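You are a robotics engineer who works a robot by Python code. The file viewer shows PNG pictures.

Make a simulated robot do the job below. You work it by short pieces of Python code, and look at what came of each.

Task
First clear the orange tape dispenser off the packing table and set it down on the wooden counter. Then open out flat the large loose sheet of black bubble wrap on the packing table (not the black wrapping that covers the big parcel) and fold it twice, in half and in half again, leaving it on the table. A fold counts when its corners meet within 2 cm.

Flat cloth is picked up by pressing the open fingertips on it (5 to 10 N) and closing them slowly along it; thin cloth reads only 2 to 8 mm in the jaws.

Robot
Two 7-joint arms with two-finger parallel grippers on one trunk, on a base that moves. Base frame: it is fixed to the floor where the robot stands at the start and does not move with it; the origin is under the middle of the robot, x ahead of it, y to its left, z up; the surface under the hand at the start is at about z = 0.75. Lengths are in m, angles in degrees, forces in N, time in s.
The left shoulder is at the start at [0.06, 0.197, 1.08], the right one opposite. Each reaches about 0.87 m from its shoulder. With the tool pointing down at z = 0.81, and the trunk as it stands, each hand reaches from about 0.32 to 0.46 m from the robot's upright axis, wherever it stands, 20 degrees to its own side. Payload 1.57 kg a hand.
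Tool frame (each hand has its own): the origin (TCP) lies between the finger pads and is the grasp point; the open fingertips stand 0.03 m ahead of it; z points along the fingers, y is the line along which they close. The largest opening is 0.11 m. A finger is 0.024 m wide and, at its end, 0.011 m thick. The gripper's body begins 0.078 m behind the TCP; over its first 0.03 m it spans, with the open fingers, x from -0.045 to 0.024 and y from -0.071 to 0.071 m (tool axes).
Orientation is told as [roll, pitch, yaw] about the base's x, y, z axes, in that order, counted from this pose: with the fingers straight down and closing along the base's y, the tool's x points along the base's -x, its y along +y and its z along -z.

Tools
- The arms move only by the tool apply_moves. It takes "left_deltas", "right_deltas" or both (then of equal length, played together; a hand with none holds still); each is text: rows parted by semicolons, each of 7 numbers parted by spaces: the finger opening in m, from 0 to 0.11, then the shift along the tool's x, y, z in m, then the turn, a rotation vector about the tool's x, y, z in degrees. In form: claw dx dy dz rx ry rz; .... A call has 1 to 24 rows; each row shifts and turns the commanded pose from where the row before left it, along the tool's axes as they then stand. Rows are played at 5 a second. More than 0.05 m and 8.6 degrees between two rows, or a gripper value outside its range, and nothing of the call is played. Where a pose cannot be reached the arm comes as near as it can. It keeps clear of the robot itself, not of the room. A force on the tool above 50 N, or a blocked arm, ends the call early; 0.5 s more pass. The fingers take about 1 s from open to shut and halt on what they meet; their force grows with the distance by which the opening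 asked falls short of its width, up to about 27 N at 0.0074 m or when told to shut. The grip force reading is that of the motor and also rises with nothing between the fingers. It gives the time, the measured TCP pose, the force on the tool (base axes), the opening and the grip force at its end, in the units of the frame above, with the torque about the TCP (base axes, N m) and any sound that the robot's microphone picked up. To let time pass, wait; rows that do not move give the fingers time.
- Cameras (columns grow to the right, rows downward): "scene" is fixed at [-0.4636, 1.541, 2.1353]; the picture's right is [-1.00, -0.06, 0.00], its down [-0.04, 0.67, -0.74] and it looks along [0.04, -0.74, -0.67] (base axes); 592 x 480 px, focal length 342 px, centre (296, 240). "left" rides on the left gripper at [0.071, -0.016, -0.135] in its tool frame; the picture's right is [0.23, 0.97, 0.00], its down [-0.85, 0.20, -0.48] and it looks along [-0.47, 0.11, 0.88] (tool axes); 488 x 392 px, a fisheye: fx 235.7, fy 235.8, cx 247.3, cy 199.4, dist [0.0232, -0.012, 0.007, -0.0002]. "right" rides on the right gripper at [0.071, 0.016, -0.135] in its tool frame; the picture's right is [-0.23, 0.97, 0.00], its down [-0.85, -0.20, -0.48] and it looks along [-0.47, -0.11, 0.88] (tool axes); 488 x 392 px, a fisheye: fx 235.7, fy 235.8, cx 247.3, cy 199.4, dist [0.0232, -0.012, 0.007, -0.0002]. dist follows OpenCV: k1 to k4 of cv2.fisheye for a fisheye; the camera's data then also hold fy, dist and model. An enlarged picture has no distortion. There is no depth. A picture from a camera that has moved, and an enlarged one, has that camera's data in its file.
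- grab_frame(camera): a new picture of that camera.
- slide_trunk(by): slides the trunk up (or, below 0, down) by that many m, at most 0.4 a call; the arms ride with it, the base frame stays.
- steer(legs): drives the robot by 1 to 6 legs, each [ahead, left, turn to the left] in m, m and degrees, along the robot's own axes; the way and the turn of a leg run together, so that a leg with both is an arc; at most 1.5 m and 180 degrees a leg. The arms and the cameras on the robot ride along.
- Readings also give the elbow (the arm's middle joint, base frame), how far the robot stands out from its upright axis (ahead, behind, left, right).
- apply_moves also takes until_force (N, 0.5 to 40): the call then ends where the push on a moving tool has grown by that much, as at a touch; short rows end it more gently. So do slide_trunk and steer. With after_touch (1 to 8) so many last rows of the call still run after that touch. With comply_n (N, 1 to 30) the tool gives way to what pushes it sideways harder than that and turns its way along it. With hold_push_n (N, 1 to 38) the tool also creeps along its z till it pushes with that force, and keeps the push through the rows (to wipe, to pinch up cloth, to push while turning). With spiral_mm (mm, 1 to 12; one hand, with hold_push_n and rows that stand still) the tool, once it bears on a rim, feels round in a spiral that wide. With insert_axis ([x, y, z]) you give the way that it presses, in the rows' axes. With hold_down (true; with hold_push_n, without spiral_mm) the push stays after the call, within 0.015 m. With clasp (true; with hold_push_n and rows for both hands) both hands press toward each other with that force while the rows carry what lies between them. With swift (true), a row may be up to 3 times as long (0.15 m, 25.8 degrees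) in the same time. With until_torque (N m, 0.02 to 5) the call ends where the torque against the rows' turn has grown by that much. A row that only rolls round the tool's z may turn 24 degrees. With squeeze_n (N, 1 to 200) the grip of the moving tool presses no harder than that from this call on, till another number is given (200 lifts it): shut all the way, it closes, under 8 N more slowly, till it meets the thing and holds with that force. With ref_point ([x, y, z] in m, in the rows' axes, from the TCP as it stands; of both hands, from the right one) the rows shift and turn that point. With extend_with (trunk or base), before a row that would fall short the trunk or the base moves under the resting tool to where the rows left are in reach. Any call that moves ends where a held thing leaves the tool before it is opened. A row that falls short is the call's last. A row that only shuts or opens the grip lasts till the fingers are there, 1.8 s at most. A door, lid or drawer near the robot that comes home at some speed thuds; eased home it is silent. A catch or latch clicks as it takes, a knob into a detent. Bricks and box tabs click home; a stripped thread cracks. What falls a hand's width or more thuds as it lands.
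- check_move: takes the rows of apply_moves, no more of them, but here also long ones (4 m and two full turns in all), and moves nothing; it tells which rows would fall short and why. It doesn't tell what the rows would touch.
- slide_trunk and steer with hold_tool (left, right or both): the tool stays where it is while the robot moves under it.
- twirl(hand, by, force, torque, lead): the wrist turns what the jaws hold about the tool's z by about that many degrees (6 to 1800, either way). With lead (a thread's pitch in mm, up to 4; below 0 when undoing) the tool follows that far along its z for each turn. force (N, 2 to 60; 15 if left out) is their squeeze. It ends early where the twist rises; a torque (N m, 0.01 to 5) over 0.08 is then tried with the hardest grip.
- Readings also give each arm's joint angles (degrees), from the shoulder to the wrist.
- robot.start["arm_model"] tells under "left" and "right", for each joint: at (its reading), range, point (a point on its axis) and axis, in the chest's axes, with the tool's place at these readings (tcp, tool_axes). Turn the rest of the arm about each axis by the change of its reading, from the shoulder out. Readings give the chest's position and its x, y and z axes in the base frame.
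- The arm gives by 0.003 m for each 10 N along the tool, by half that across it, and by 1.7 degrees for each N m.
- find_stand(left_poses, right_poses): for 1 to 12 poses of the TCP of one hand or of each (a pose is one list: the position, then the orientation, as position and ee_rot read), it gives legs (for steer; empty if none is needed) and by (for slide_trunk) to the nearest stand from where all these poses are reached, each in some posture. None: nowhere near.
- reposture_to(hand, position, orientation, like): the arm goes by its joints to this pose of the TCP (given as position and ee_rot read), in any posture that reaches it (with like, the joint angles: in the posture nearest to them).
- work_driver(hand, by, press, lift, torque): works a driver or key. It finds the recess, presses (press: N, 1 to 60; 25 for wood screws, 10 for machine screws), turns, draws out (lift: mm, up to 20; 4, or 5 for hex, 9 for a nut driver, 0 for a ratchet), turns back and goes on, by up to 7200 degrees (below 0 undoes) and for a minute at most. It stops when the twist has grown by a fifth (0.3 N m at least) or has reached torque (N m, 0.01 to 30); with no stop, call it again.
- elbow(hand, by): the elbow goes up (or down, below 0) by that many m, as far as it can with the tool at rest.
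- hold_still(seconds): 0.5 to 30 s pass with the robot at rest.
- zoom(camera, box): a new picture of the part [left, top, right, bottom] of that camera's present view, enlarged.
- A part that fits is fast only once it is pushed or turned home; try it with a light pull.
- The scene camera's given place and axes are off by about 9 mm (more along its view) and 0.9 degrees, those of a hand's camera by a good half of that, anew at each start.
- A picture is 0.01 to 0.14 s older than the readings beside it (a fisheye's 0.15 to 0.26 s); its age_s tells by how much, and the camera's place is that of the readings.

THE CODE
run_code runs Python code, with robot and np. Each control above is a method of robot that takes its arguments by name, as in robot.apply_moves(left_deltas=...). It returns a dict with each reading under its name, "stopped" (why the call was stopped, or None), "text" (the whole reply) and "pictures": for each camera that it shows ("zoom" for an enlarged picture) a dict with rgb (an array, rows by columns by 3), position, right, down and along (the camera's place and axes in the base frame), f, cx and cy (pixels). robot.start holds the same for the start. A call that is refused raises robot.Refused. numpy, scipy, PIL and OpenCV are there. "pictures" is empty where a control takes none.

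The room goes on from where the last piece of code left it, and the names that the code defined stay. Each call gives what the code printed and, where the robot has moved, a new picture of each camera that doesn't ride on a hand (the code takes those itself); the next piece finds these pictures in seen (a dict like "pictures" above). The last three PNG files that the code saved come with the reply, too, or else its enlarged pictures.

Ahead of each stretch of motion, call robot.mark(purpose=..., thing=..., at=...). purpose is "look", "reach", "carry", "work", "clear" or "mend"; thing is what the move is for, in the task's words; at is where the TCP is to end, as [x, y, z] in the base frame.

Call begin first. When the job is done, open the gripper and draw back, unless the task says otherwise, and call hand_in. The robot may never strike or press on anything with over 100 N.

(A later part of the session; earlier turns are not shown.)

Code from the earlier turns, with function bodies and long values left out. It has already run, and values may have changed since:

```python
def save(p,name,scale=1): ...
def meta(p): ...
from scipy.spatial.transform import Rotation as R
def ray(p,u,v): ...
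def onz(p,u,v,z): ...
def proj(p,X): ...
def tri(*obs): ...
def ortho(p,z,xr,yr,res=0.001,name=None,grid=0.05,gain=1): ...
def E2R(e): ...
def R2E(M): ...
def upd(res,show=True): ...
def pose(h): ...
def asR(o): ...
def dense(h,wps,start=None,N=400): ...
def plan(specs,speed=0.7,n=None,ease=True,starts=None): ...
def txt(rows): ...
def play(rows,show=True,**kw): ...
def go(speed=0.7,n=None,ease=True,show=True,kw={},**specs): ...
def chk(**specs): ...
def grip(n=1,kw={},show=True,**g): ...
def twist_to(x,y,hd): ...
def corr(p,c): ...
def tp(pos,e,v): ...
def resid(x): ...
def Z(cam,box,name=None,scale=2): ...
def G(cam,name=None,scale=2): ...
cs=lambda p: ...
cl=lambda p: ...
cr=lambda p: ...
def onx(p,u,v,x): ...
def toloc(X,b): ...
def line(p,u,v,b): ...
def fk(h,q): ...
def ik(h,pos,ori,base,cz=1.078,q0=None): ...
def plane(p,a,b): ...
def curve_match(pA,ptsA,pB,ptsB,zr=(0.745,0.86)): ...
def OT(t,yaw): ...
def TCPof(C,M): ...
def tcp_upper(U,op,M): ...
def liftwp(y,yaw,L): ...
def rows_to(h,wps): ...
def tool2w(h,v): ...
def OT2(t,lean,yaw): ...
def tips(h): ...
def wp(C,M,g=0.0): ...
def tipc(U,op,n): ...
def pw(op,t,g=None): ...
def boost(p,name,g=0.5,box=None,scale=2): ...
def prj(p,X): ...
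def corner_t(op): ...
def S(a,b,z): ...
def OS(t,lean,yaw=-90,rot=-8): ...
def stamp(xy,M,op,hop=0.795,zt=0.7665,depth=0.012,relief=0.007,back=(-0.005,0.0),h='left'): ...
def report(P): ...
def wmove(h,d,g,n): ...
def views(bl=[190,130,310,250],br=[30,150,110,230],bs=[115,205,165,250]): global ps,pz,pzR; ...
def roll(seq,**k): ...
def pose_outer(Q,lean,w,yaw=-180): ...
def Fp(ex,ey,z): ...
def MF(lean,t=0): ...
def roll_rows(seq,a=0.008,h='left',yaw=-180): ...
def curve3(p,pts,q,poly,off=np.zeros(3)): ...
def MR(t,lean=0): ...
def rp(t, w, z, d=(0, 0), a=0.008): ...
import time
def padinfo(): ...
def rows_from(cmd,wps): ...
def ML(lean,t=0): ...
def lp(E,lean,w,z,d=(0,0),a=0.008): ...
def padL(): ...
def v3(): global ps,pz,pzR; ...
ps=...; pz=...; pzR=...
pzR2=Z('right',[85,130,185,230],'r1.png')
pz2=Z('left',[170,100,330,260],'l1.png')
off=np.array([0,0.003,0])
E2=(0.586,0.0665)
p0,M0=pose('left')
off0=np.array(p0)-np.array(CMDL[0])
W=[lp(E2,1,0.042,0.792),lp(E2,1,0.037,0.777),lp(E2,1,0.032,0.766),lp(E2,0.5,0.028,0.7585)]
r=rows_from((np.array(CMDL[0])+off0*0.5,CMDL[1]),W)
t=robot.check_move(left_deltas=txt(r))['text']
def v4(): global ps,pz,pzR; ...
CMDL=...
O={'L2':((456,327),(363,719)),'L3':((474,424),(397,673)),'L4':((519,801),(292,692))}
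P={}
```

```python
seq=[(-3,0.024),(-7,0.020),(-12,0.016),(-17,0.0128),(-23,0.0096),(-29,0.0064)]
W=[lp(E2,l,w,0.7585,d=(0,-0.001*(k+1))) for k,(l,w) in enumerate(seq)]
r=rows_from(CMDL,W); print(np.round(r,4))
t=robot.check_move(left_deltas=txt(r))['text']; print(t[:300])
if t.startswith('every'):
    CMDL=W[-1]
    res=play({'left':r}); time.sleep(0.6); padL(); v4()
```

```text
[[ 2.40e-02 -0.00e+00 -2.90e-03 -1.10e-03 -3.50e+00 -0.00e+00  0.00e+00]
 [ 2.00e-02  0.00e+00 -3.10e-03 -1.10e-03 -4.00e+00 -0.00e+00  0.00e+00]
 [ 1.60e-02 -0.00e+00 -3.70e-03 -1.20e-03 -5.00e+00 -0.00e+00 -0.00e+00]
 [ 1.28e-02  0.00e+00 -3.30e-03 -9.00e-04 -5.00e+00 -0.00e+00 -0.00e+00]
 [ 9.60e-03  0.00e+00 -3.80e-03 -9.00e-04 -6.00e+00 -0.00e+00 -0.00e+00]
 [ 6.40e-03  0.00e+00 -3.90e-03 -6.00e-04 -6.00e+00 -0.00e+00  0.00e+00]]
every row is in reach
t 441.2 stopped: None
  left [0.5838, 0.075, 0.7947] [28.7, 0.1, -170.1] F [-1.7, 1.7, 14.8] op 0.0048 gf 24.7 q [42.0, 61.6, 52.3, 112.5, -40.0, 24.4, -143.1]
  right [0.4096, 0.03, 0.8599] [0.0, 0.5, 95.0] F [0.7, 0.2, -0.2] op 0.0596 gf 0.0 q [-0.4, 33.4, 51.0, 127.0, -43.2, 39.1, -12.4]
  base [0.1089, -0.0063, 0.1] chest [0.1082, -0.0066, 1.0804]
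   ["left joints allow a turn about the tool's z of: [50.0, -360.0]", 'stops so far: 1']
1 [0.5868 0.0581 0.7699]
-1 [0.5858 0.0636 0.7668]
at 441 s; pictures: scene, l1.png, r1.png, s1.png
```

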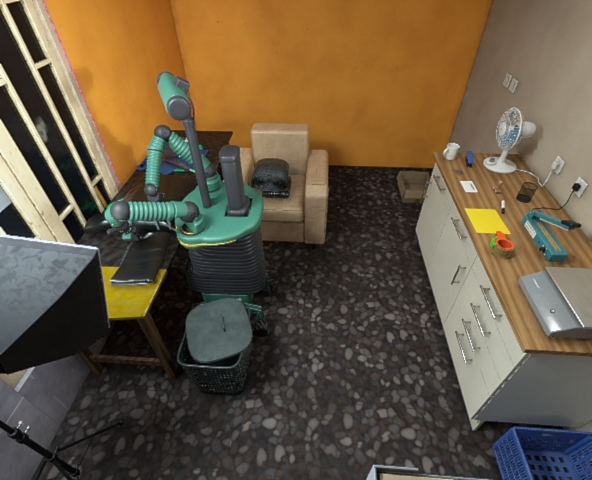

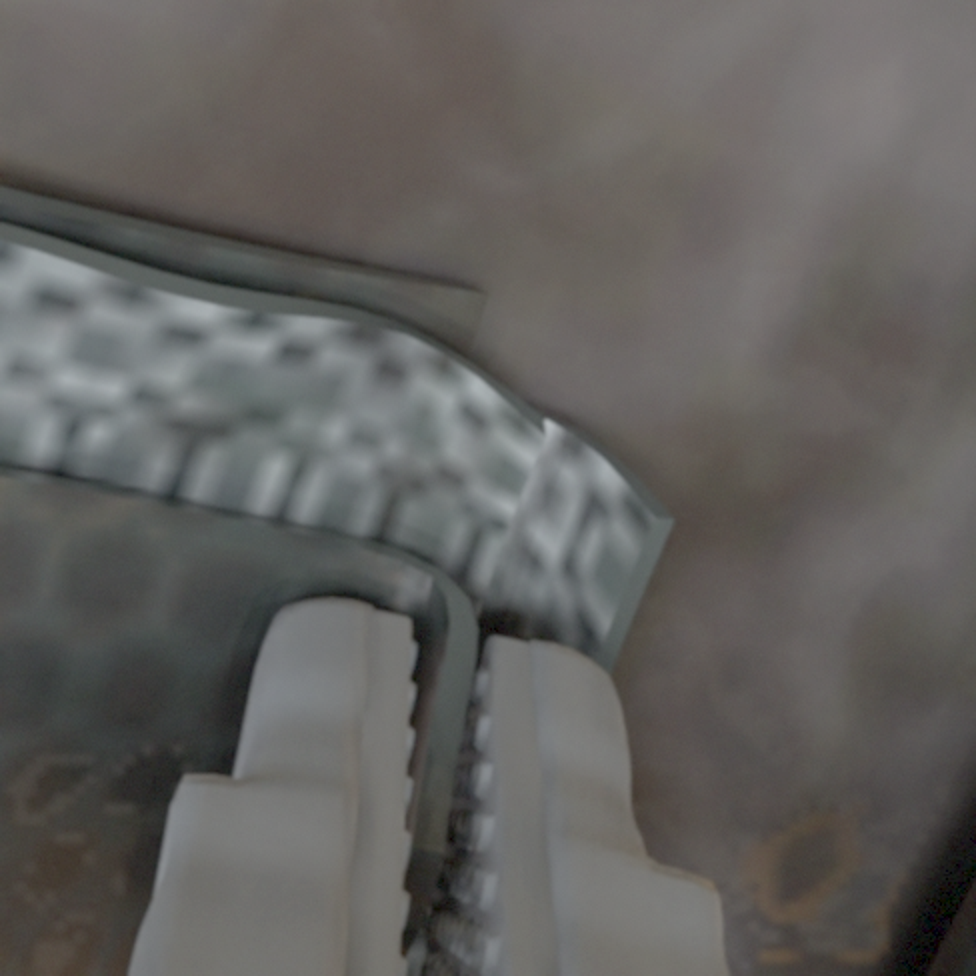

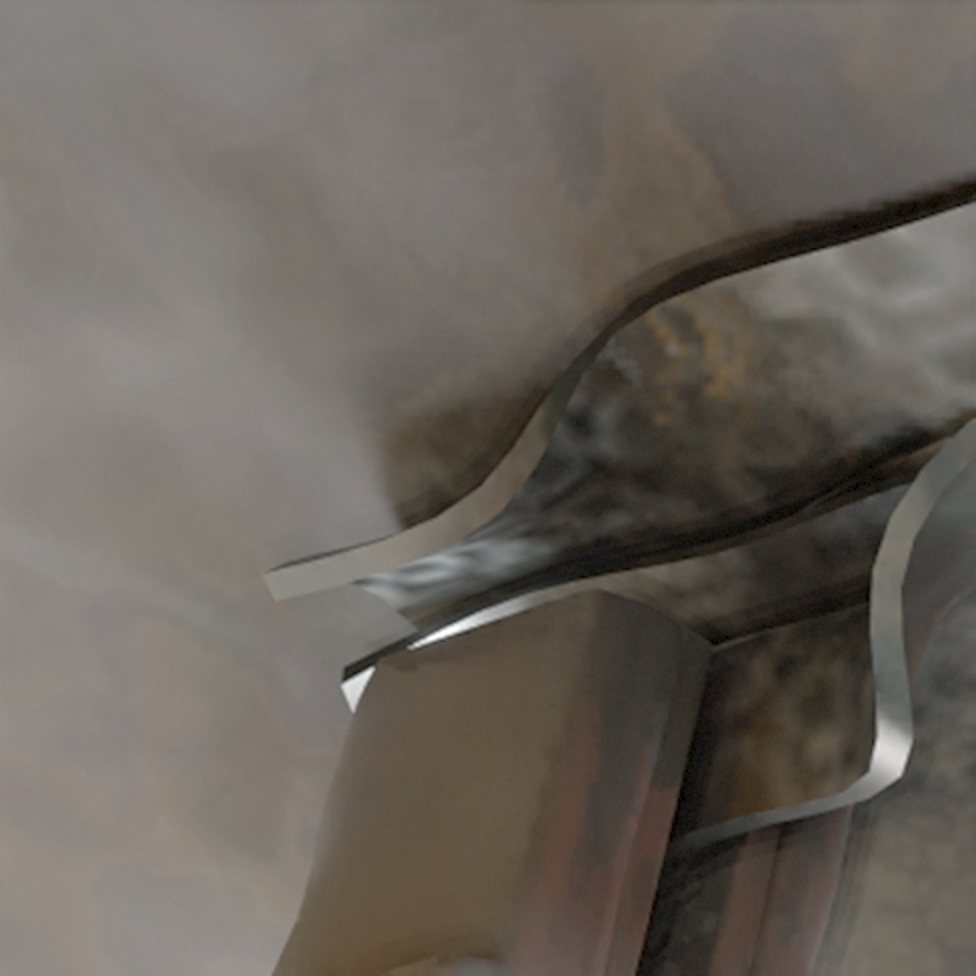

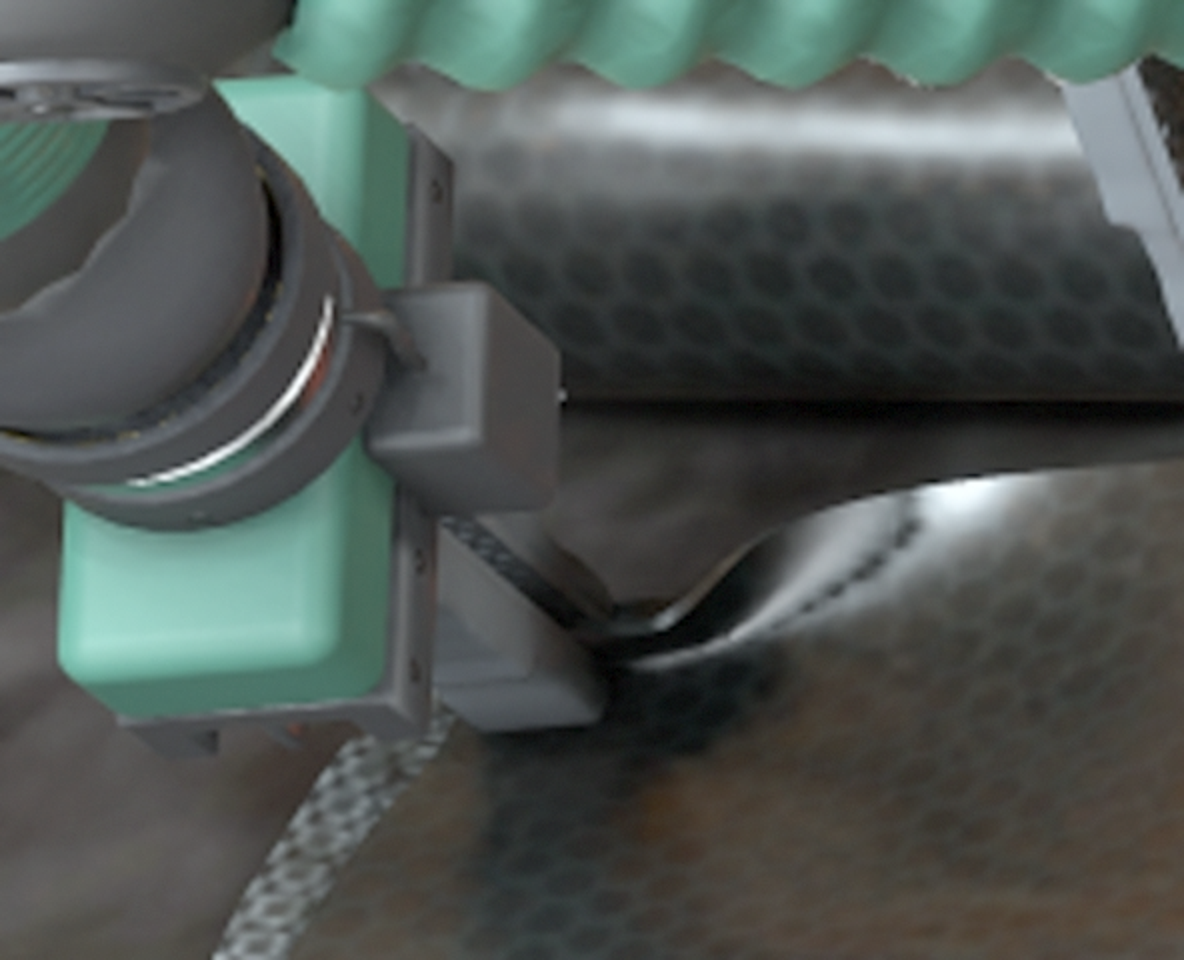

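```python
seq=[(-27,0.014,-0.006),(-22,0.022,-0.0065),(-15,0.030,-0.007),(-8,0.034,-0.007)]
W=[lp(E2,l,w,0.7585,d=(0,dy)) for l,w,dy in seq]
r=rows_from(CMDL,W); print(np.round(r,4))
CMDL=W[-1]
res=play({'left':r}); time.sleep(0.6); padL(); v4()
```

```text
[[ 1.4e-02 -0.0e+00  4.8e-03  5.0e-04  2.0e+00  0.0e+00  0.0e+00]
 [ 2.2e-02 -0.0e+00  7.0e-03  2.0e-03  5.0e+00  0.0e+00 -0.0e+00]
 [ 3.0e-02  0.0e+00  7.9e-03  3.2e-03  7.0e+00  0.0e+00  0.0e+00]
 [ 3.4e-02 -0.0e+00  5.5e-03  3.3e-03  7.0e+00  0.0e+00 -0.0e+00]]
t 442.6 stopped: None
  left [0.5892, 0.0486, 0.7937] [7.5, 0.0, -170.1] F [-1.0, 2.1, 9.5] op 0.0345 gf 0.0 q [15.7, 51.3, 39.2, 105.7, -42.3, 34.9, -123.4]
  right [0.4108, 0.0306, 0.8595] [0.0, 0.2, 95.0] F [0.3, 0.5, 0.8] op 0.0596 gf 0.1 q [-0.4, 33.4, 51.1, 127.0, -43.2, 39.2, -12.4]
  base [0.1089, -0.0062, 0.1] chest [0.1094, -0.009, 1.0816]
   ["left joints allow a turn about the tool's z of: [60.0, -260.0]", 'stops so far: 1']
1 [0.5928 0.0281 0.7662]
-1 [0.587  0.0613 0.7617]
at 443 s; pictures: scene, l1.png, r1.png, s1.png
```

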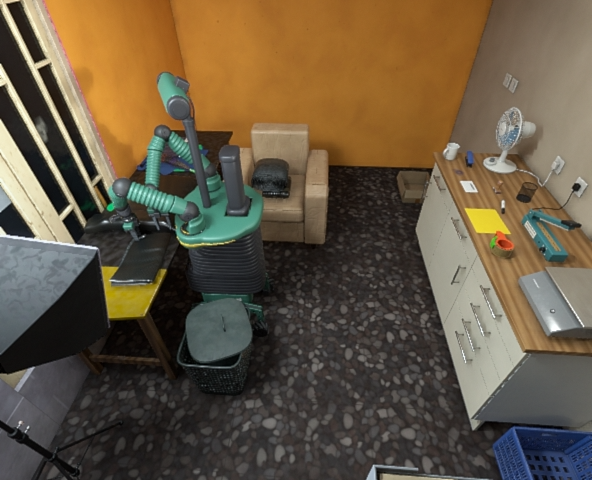

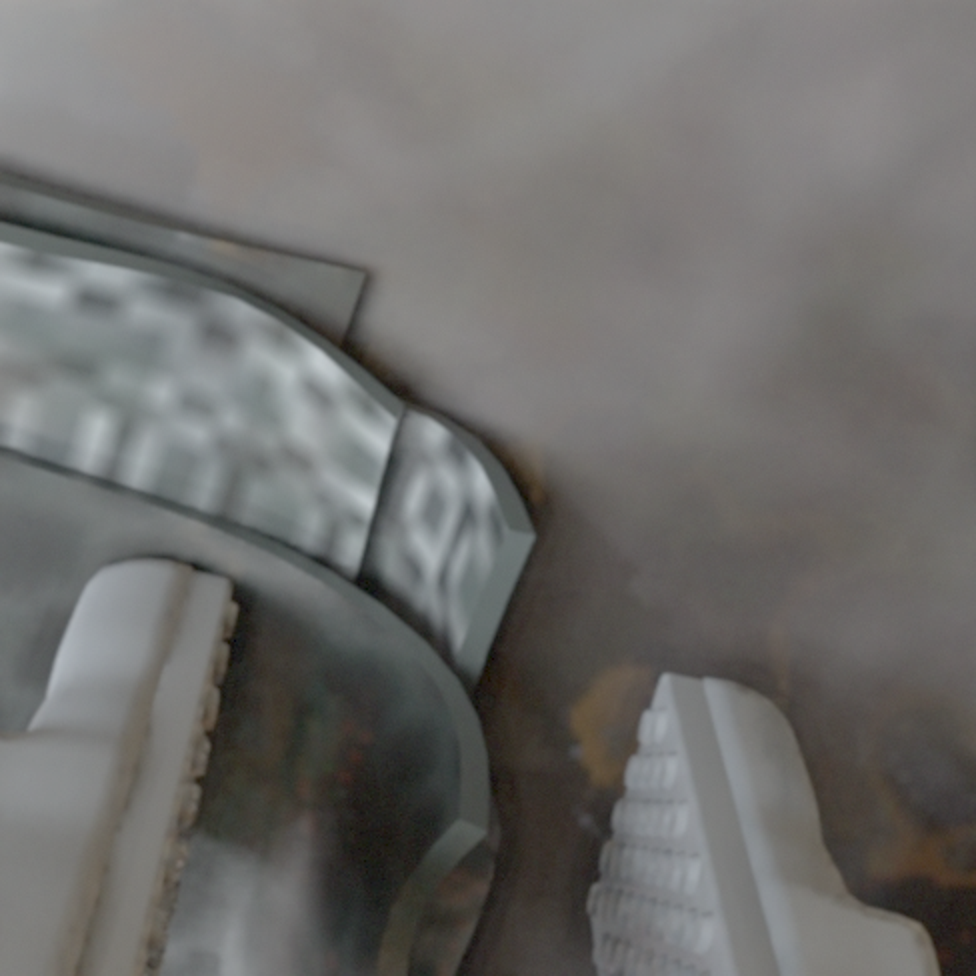

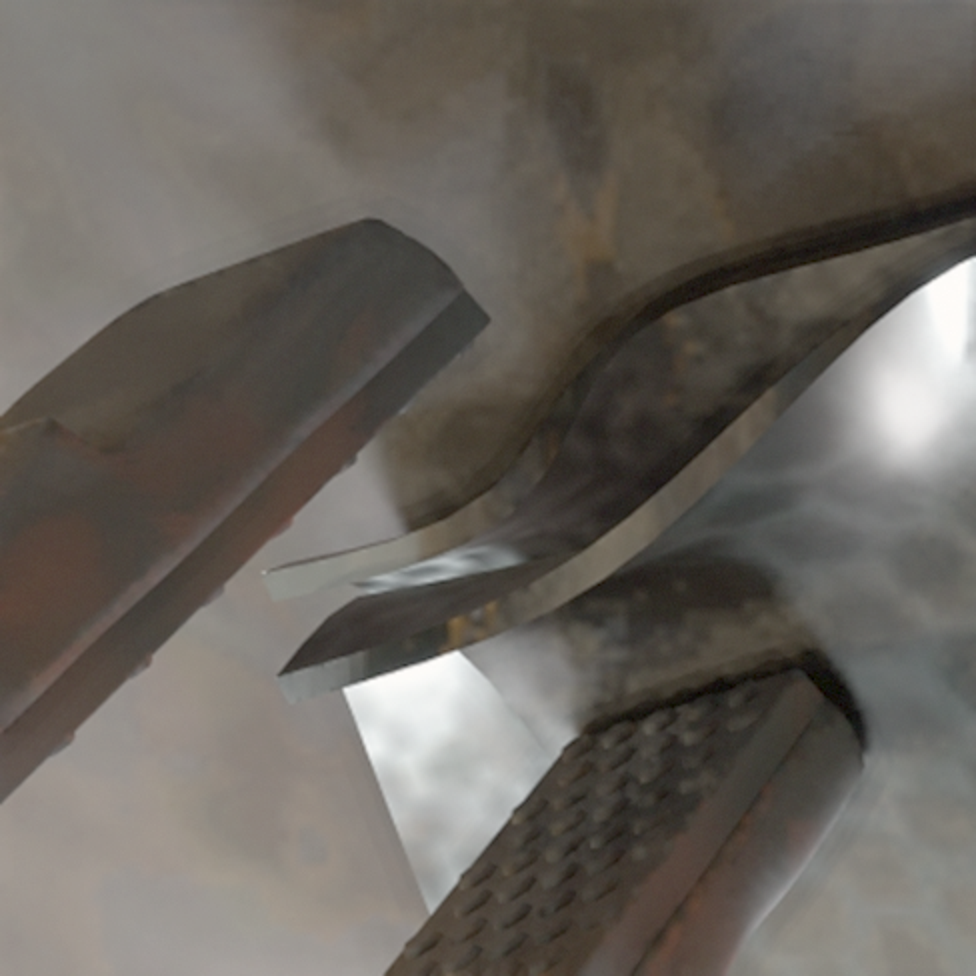

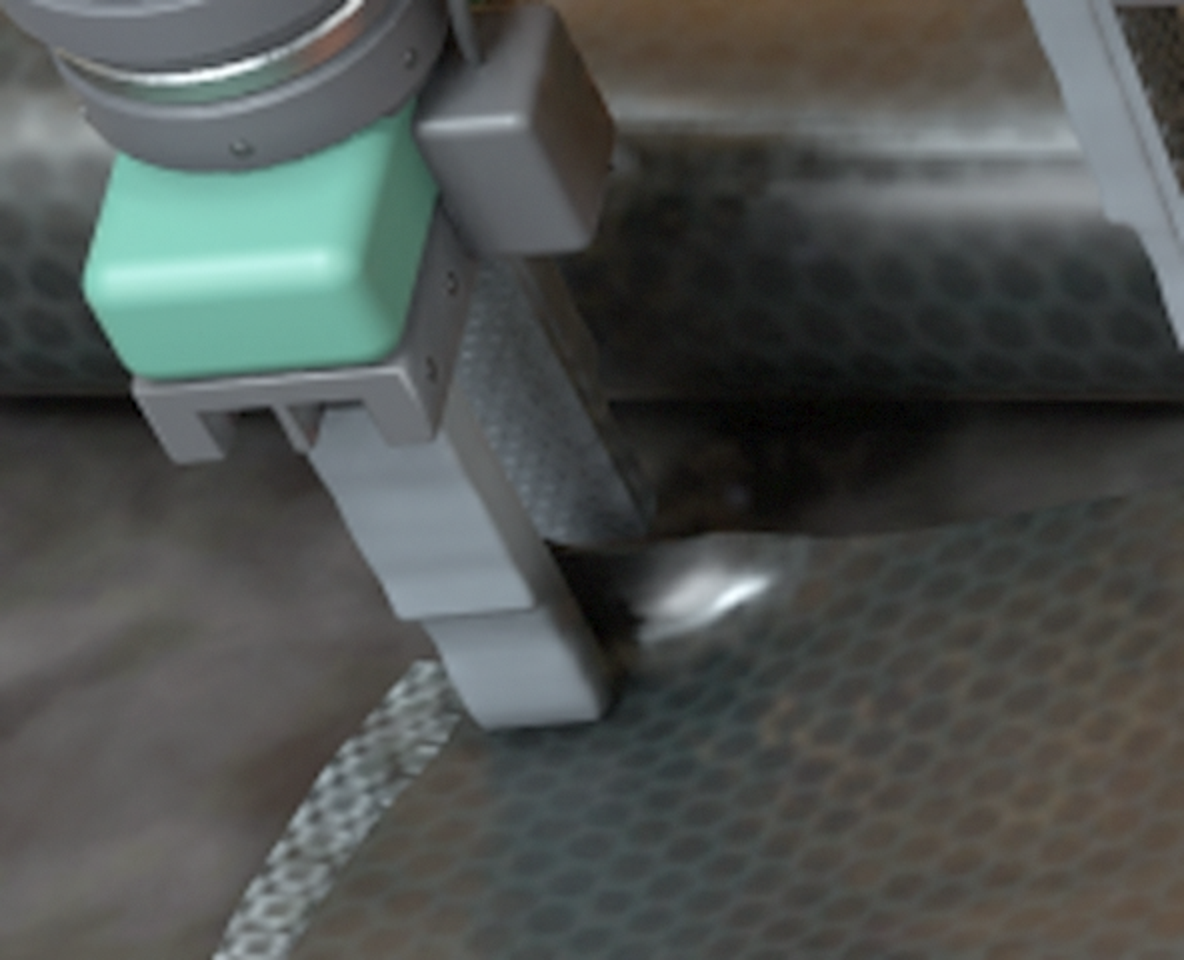

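```python
O={'L1':((520,534),(270,585)),'L4':((471,826),(286,689))}
P={}
for k,(a,b) in O.items():
    X,e=tri((pz,a[0]/2,a[1]/2),(pzR,b[0]/2,b[1]/2)); P[k]=X; print(k,X,e)
P['L2']=onz(pz,367/2,273/2,0.7543)+[0,0.0014,0]
P['L3']=onz(pz,403/2,410/2,0.7554)+[0,0.0014,0]
report(P)
```

```text
L1 [0.6103 0.0452 0.768 ] [0.0014, 0.0014]
L4 [0.5945 0.046  0.7885] [0.0016, 0.0016]
{'L1': [0.6103, 0.0452, 0.768], 'L4': [0.5945, 0.046, 0.7885], 'L2': [0.6227, 0.0615, 0.7543], 'L3': [0.6137, 0.0549, 0.7554]}
L1 L4 [ 1.6 -0.1 -2. ] plane 1.58  3D 2.59
L1 L2 [-1.2 -1.6  1.4] plane 2.05  3D 2.46
L1 L3 [-0.3 -1.   1.3] plane 1.03  3D 1.62
L4 L2 [-2.8 -1.6  3.4] plane 3.22  3D 4.70
L4 L3 [-1.9 -0.9  3.3] plane 2.11  3D 3.93
L2 L3 [ 0.9  0.7 -0.1] plane 1.12  3D 1.12
at 443 s; pictures: none, as the robot has not moved
```

```python
robot.mark(purpose="clear", thing="top corner of the folded black bubble wrap", at=[0.60,0.045,0.84])
W=[lp(E2,-7,0.038,0.765,d=(0,-0.007)),lp(E2,-5,0.042,0.778,d=(0,-0.0065)),lp(E2,-3,0.046,0.795,d=(0.003,-0.004)),lp(E2,0,0.05,0.809,d=(0.012,0.002))]
r=rows_from(CMDL,W); CMDL=W[-1]
res=play({'left':r}); time.sleep(0.6); padL()
pz=Z('left',[200,115,300,215],'l1.png'); boost(pz,'l1.png',0.5)
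pzR=Z('right',[80,160,130,210],'r1.png'); boost(pzR,'r1.png',0.55)
ps=Z('scene',[128,222,150,244],'s1.png'); boost(ps,'s1.png',0.7)
```

```text
t 443.8 stopped: None
  left [0.6014, 0.0451, 0.8377] [-0.2, 0.1, -170.1] F [0.5, 0.5, 0.8] op 0.0504 gf 0.0 q [10.7, 47.7, 39.7, 99.5, -40.0, 47.8, -122.2]
  right [0.4109, 0.0306, 0.8592] [0.1, 0.2, 95.0] F [-1.2, -0.5, 0.0] op 0.0596 gf 0.1 q [-0.4, 33.3, 51.1, 127.1, -43.1, 39.1, -12.4]
  base [0.1089, -0.0063, 0.1] chest [0.1097, -0.0089, 1.0804]
   ["left joints allow a turn about the tool's z of: [60.0, -230.0]", 'stops so far: 1']
1 [0.6057 0.0206 0.8076]
-1 [0.5971 0.0698 0.8078]
at 444 s; pictures: scene, l1.png, r1.png, s1.png
```

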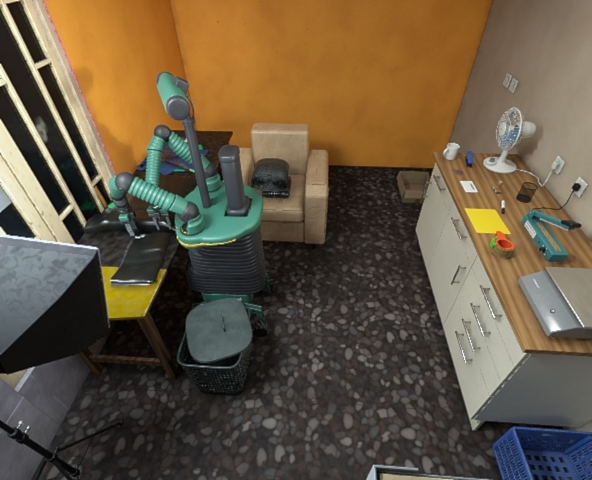

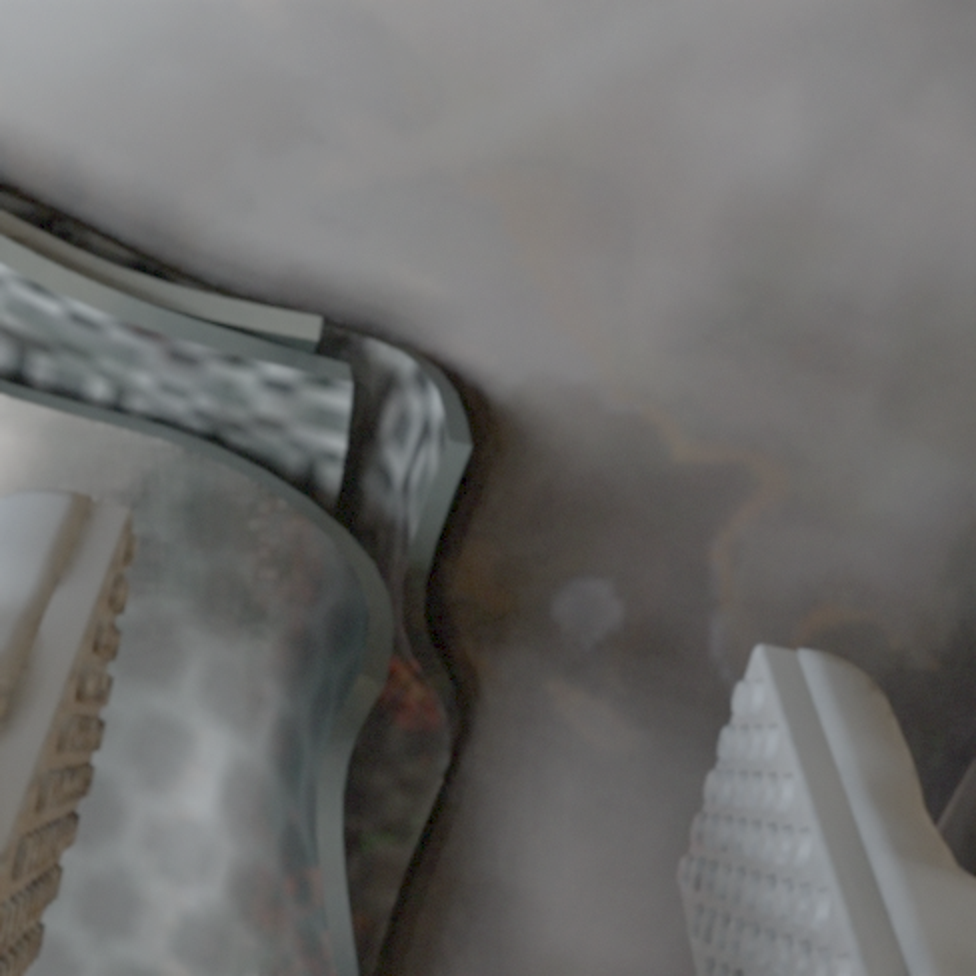

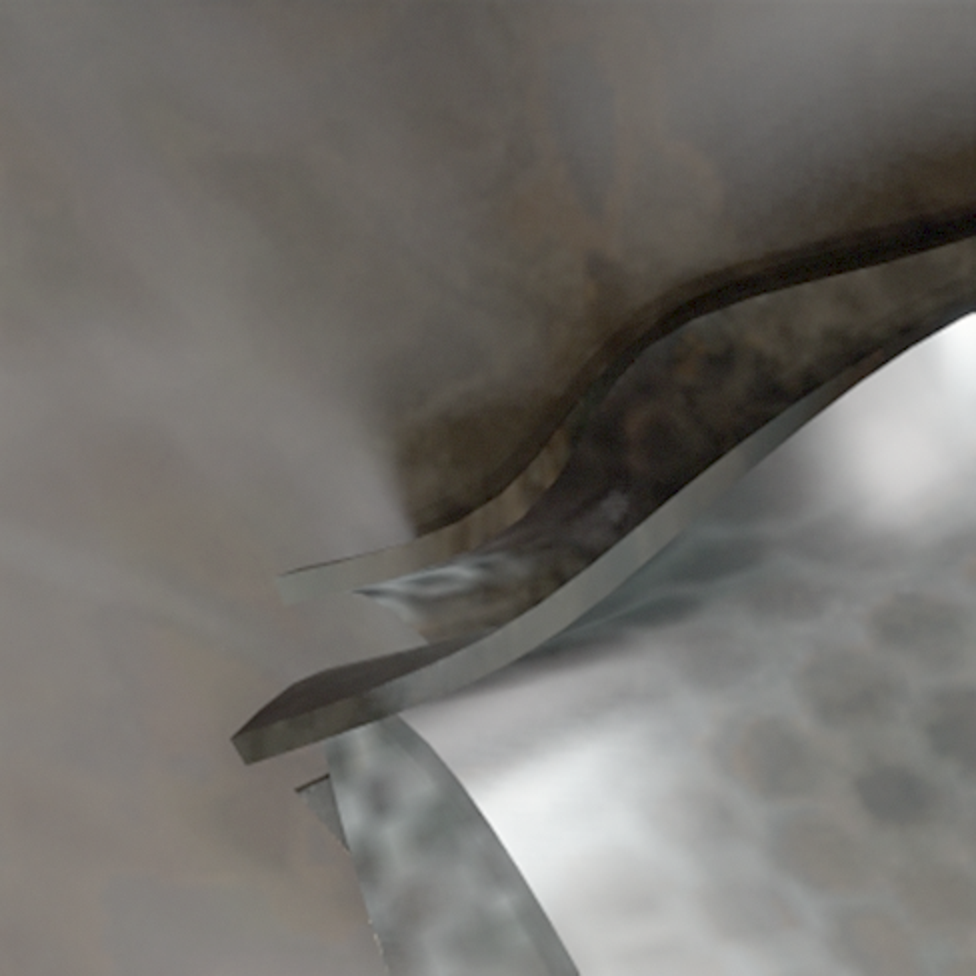

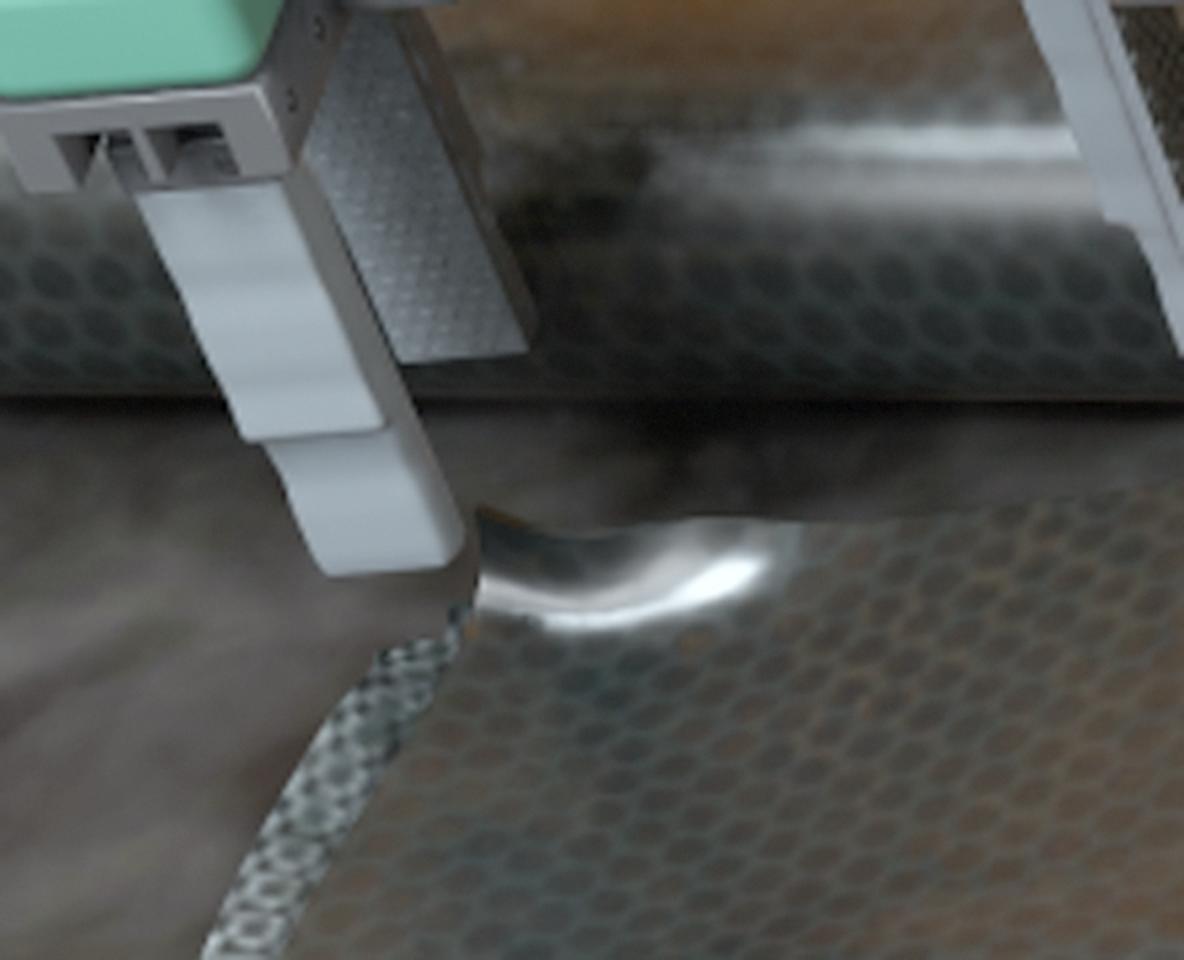

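```python
O={'L1':((460,446),(281,590)),'L2':((320,333),(296,791)),'L3':((351,372),(326,738)),'L4':((368,680),(240,752))}
P={}
for k,(a,b) in O.items():
    X,e=tri((pz,a[0]/2,a[1]/2),(pzR,b[0]/2,b[1]/2)); P[k]=X; print(k,X,e)
report(P)
pzR3=Z('right',[88,186,108,206],'r2.png'); boost(pzR3,'r2.png',0.5)
pz3=Z('left',[222,138,262,178],'l2.png'); boost(pz3,'l2.png',0.5)
```

```text
L1 [0.6121 0.0457 0.7678] [0.0015, 0.0015]
L2 [0.618  0.0625 0.7708] [0.0016, 0.0016]
L3 [0.6149 0.0586 0.7687] [0.002, 0.002]
L4 [0.5971 0.0483 0.7947] [0.0014, 0.0014]
{'L1': [0.6121, 0.0457, 0.7678], 'L2': [0.618, 0.0625, 0.7708], 'L3': [0.6149, 0.0586, 0.7687], 'L4': [0.5971, 0.0483, 0.7947]}
L1 L2 [-0.6 -1.7 -0.3] plane 1.78  3D 1.81
L1 L3 [-0.3 -1.3 -0.1] plane 1.32  3D 1.32
L1 L4 [ 1.5 -0.3 -2.7] plane 1.52  3D 3.09
L2 L3 [0.3 0.4 0.2] plane 0.50  3D 0.54
L2 L4 [ 2.1  1.4 -2.4] plane 2.53  3D 3.48
L3 L4 [ 1.8  1.  -2.6] plane 2.06  3D 3.32
at 444 s; pictures: r2.png, l2.png
```

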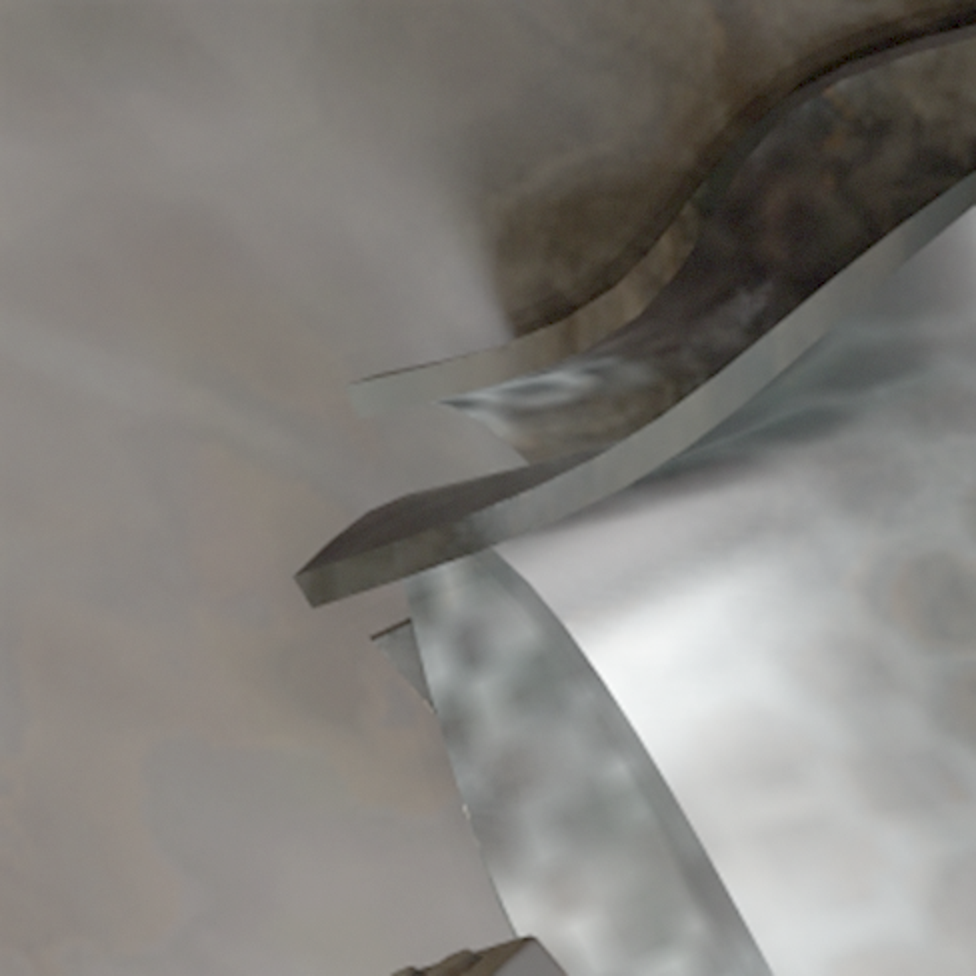

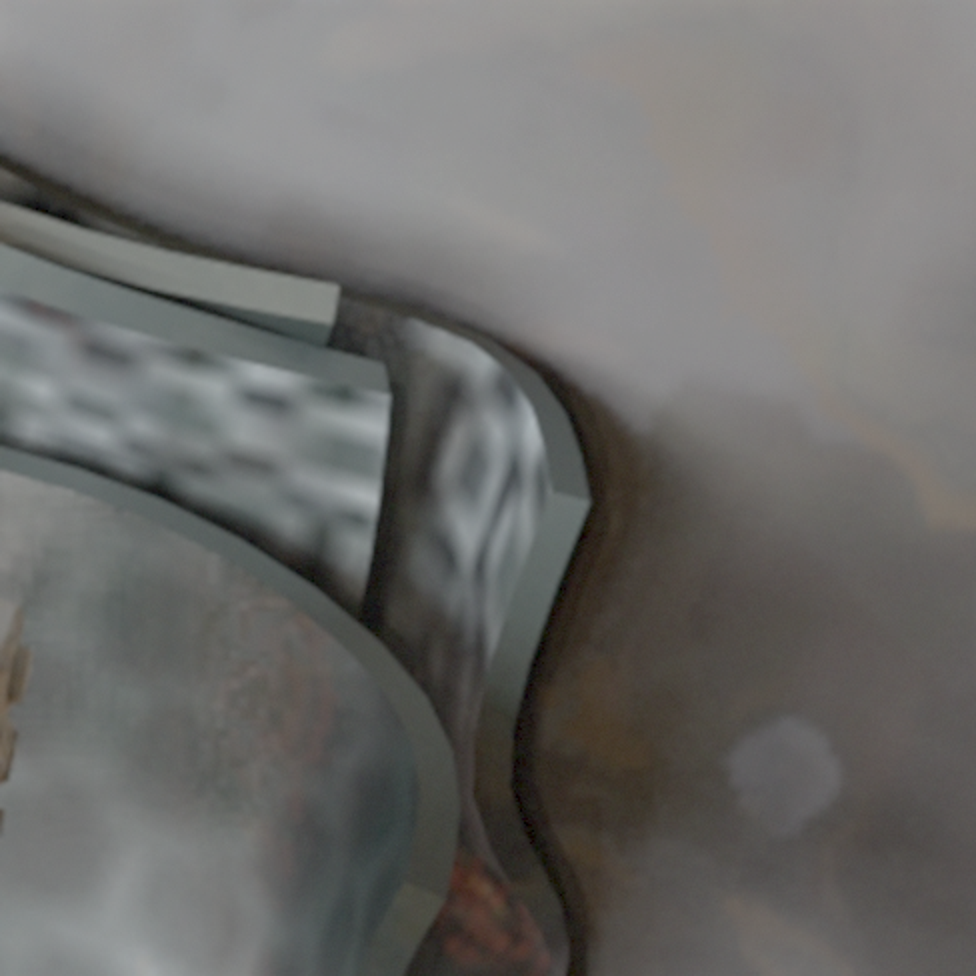

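```python
pzR2=Z('right',[85,175,145,235],'r1.png'); boost(pzR2,'r1.png',0.55)
pz2=Z('left',[150,100,290,240],'l1.png'); boost(pz2,'l1.png',0.5)
```

```text
at 444 s; pictures: r1.png, l1.png
```

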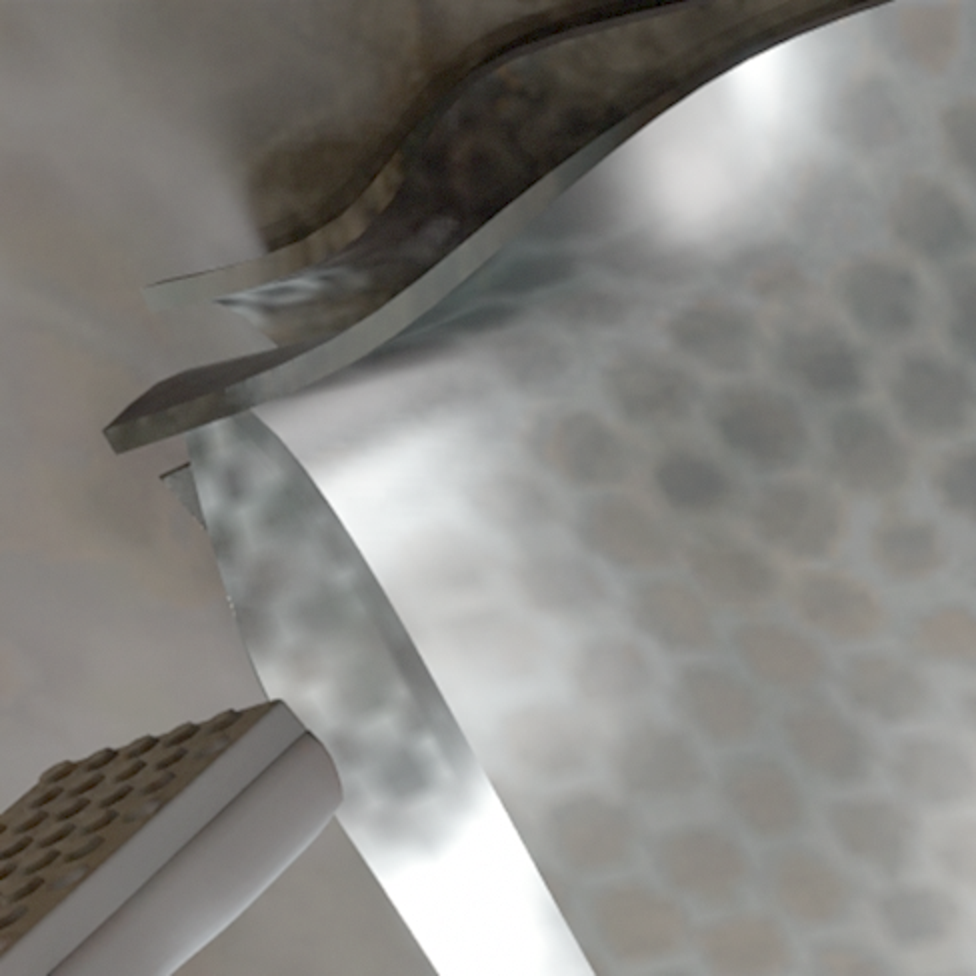

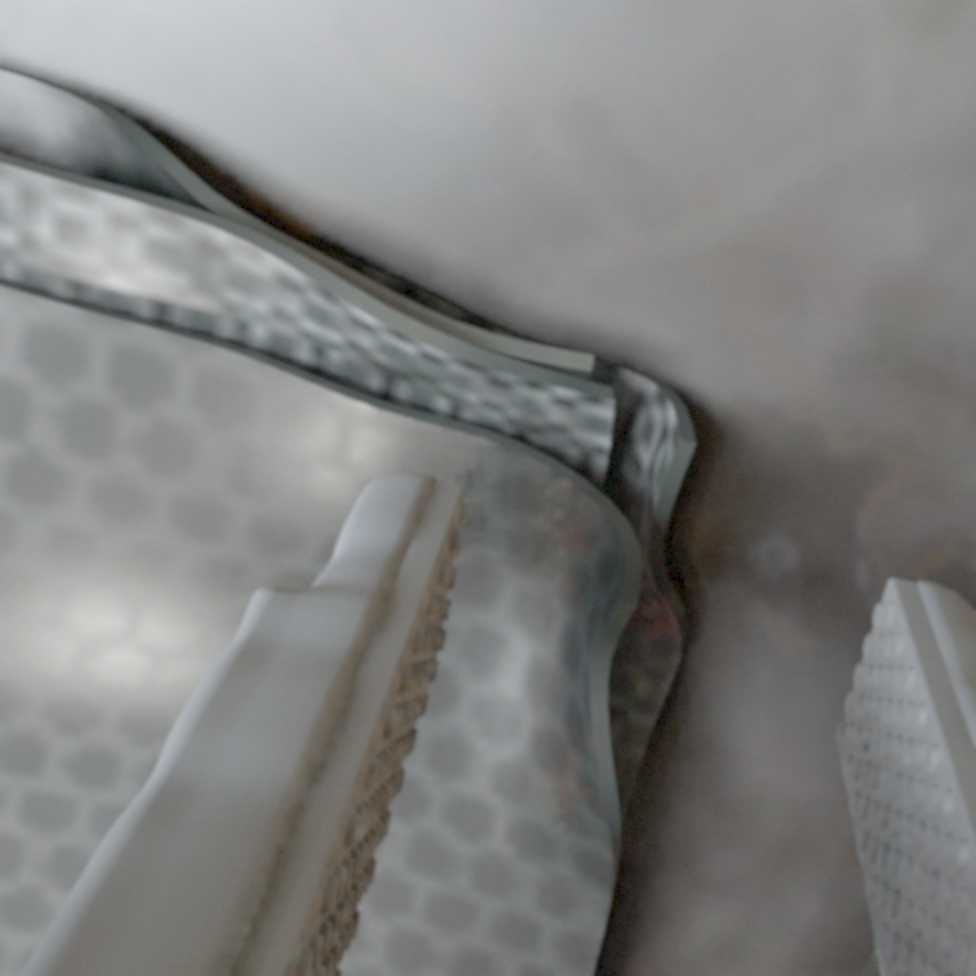

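```python
off=np.array([0,0.003,0])
print('L3 far edge top line')
curve3(pz2,[(614,398),(570,389),(520,374),(470,355),(420,333),(360,300),(300,266),(240,235),(180,211),(100,188),(20,166)],pzR2,[(184,400),(188,440),(196,490),(207,530),(228,600),(250,660),(268,698),(338,818),(385,890),(438,976),(500,1080)],off=off)
print('L4 far edge top line')
curve3(pz2,[(620,590),(622,555),(605,512),(570,480),(520,453),(460,432),(380,407),(300,378),(220,346),(120,318),(20,292)],pzR2,[(117,453),(170,420),(215,400),(250,408),(285,445),(320,495),(370,570),(420,655),(470,745),(530,860),(595,976),(650,1080)],off=off)
```

```text
L3 far edge top line
(614, 398) [0.6147 0.058  0.7675] 0.6
(570, 389) [0.6145 0.0643 0.771 ] 0.5
(520, 374) [0.6145 0.0714 0.7732] 0.9
(470, 355) [0.6148 0.0785 0.775 ] 1.4
(420, 333) [0.6152 0.0855 0.7755] 0.6
(360, 300) [0.616  0.0942 0.7747] 0.9
(300, 266) [0.617  0.1027 0.774 ] 0.5
(240, 235) [0.6175 0.1112 0.773 ] 1.3
(180, 211) [0.6174 0.119  0.773 ] 1.1
(100, 188) [0.6165 0.1289 0.774 ] 0.4
(20, 166) [0.6156 0.1383 0.7752] 17.5
L4 far edge top line
(620, 590) [0.5983 0.0496 0.7927] 3.6
(622, 555) [0.6017 0.0508 0.7895] 6.7
(605, 512) [0.6016 0.0538 0.7762] 0.7
(570, 480) [0.6026 0.0597 0.7722] 0.8
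(520, 453) [0.6031 0.0675 0.7707] 0.4
(460, 432) [0.6026 0.0763 0.7705] 0.7
(380, 407) [0.6019 0.0877 0.771 ] 1.3
(300, 378) [0.6017 0.0989 0.7715] 0.5
(220, 346) [0.6018 0.1101 0.7717] 0.8
(120, 318) [0.6008 0.1231 0.773 ] 1.0
(20, 292) [0.5997 0.1354 0.7747] 0.6
at 444 s; pictures: none, as the robot has not moved
```

```python
RZ2=R.from_euler('z',-8,degrees=True).as_matrix(); Ein=np.array([0.5995,0.0675,0])
tgt=rp(-22,0.032,0.776); print(tgt[0])
Lt=(0.665,0.215,0.812); MLt=OT2(-5,0,-178)
specs={'left':[wp([0.625,0.10,0.815],ML(0,-2),0.045),wp([0.655,0.19,0.815],MLt,0.035),wp(Lt,MLt,0.03),wp(Lt,MLt,0.03)],
       'right':[wp([0.44,0.035,0.83],MR(-2),0.056),wp([0.53,0.05,0.825],MR(-11),0.046),rp(-21,0.034,0.806,d=(-0.002,0.002)),tgt]}
rows=plan(specs,speed=0.6)
t=robot.check_move(left_deltas=txt(rows['left']),right_deltas=txt(rows['right']))['text']; print(len(rows['left']),t[:600])
# trace of the right fingertips
p,M=pose('right'); p=np.array(p); M=asR(M)
for r in rows['right']:
    p=p+M@r[1:4]; M=M@R.from_rotvec(r[4:7],degrees=True).as_matrix()
    print(np.round(p+M@np.array([0,r[0]/2,0.03]),3),np.round(p+M@np.array([0,-r[0]/2,0.03]),3))
seq=[(-22,0.026,0.771),(-20,0.0195,0.769),(-15,0.016,0.768),(-8,0.0128,0.767),(0,0.0096,0.7655),(8,0.0064,0.764),(16,0.0064,0.762),(24,0.0064,0.7605),(32,0.0064,0.7595),(40,0.0064,0.759)]
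rr=np.vstack([rows['right'],rows_from(tgt,[rp(*s) for s in seq])]); ll=np.vstack([rows['left'],np.tile([0.03,0,0,0,0,0,0],(len(seq),1))])
print(len(rr))
if len(rr)<=24: print(robot.check_move(left_deltas=txt(ll),right_deltas=txt(rr))['text'][:600])
```

```text
[0.6253194  0.06387132 0.79782181]
12 every row is in reach
[0.385 0.03  0.83 ] [0.444 0.032 0.829]
[0.392 0.033 0.83 ] [0.45  0.031 0.829]
[0.404 0.037 0.831] [0.461 0.031 0.829]
[0.421 0.04  0.831] [0.475 0.032 0.828]
[0.448 0.044 0.832] [0.499 0.037 0.826]
[0.482 0.049 0.831] [0.529 0.042 0.823]
[0.514 0.054 0.829] [0.558 0.048 0.82 ]
[0.549 0.061 0.825] [0.589 0.055 0.814]
[0.58  0.067 0.818] [0.616 0.062 0.807]
[0.596 0.07  0.809] [0.629 0.065 0.797]
[0.599 0.069 0.795] [0.629 0.065 0.783]
[0.6   0.067 0.776] [0.629 0.063 0.764]
22
every row is in reach
at 444 s; pictures: scene
```

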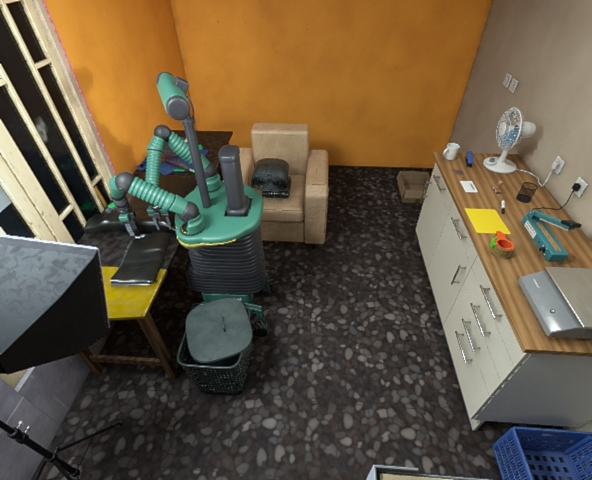

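```python
robot.mark(purpose="reach", thing="middle corners of the folded black bubble wrap", at=[0.625,0.064,0.798])
res=play(rows); CMD=tgt
time.sleep(0.6); padinfo()
def v5(bl=[330,200,400,270]):
    global pz,pzR,ps
    pzR=Z('right',[205,120,305,220],'r1.png'); boost(pzR,'r1.png',0.5)
    pz=Z('left',bl,'l1.png'); boost(pz,'l1.png',0.5)
    ps=Z('scene',[126,222,148,244],'s1.png'); boost(ps,'s1.png',0.7)
v5([320,170,400,250])
```

```text
t 447.6 stopped: None
  left [0.669, 0.2148, 0.8427] [-0.1, -5.2, -178.1] F [0.3, 0.6, 0.1] op 0.0302 gf 0.1 q [27.8, 57.1, 41.2, 79.8, -38.4, 63.0, -157.4]
  right [0.6273, 0.0637, 0.7983] [22.0, 0.1, 82.1] F [0.4, 0.0, -0.2] op 0.0324 gf 0.1 q [-11.2, 81.1, 45.0, 39.7, -31.7, 86.2, -45.5]
  base [0.1089, -0.0063, 0.1] chest [0.1115, -0.0079, 1.0819]
   ["left joints allow a turn about the tool's z of: [20.0, -360.0]", "right joints allow a turn about the tool's z of: [230.0, -130.0]", 'stops so far: 1']
1 [0.5998 0.0554 0.7765]
-1 [0.6292 0.0513 0.7645]
at 448 s; pictures: scene, r1.png, l1.png, s1.png
```

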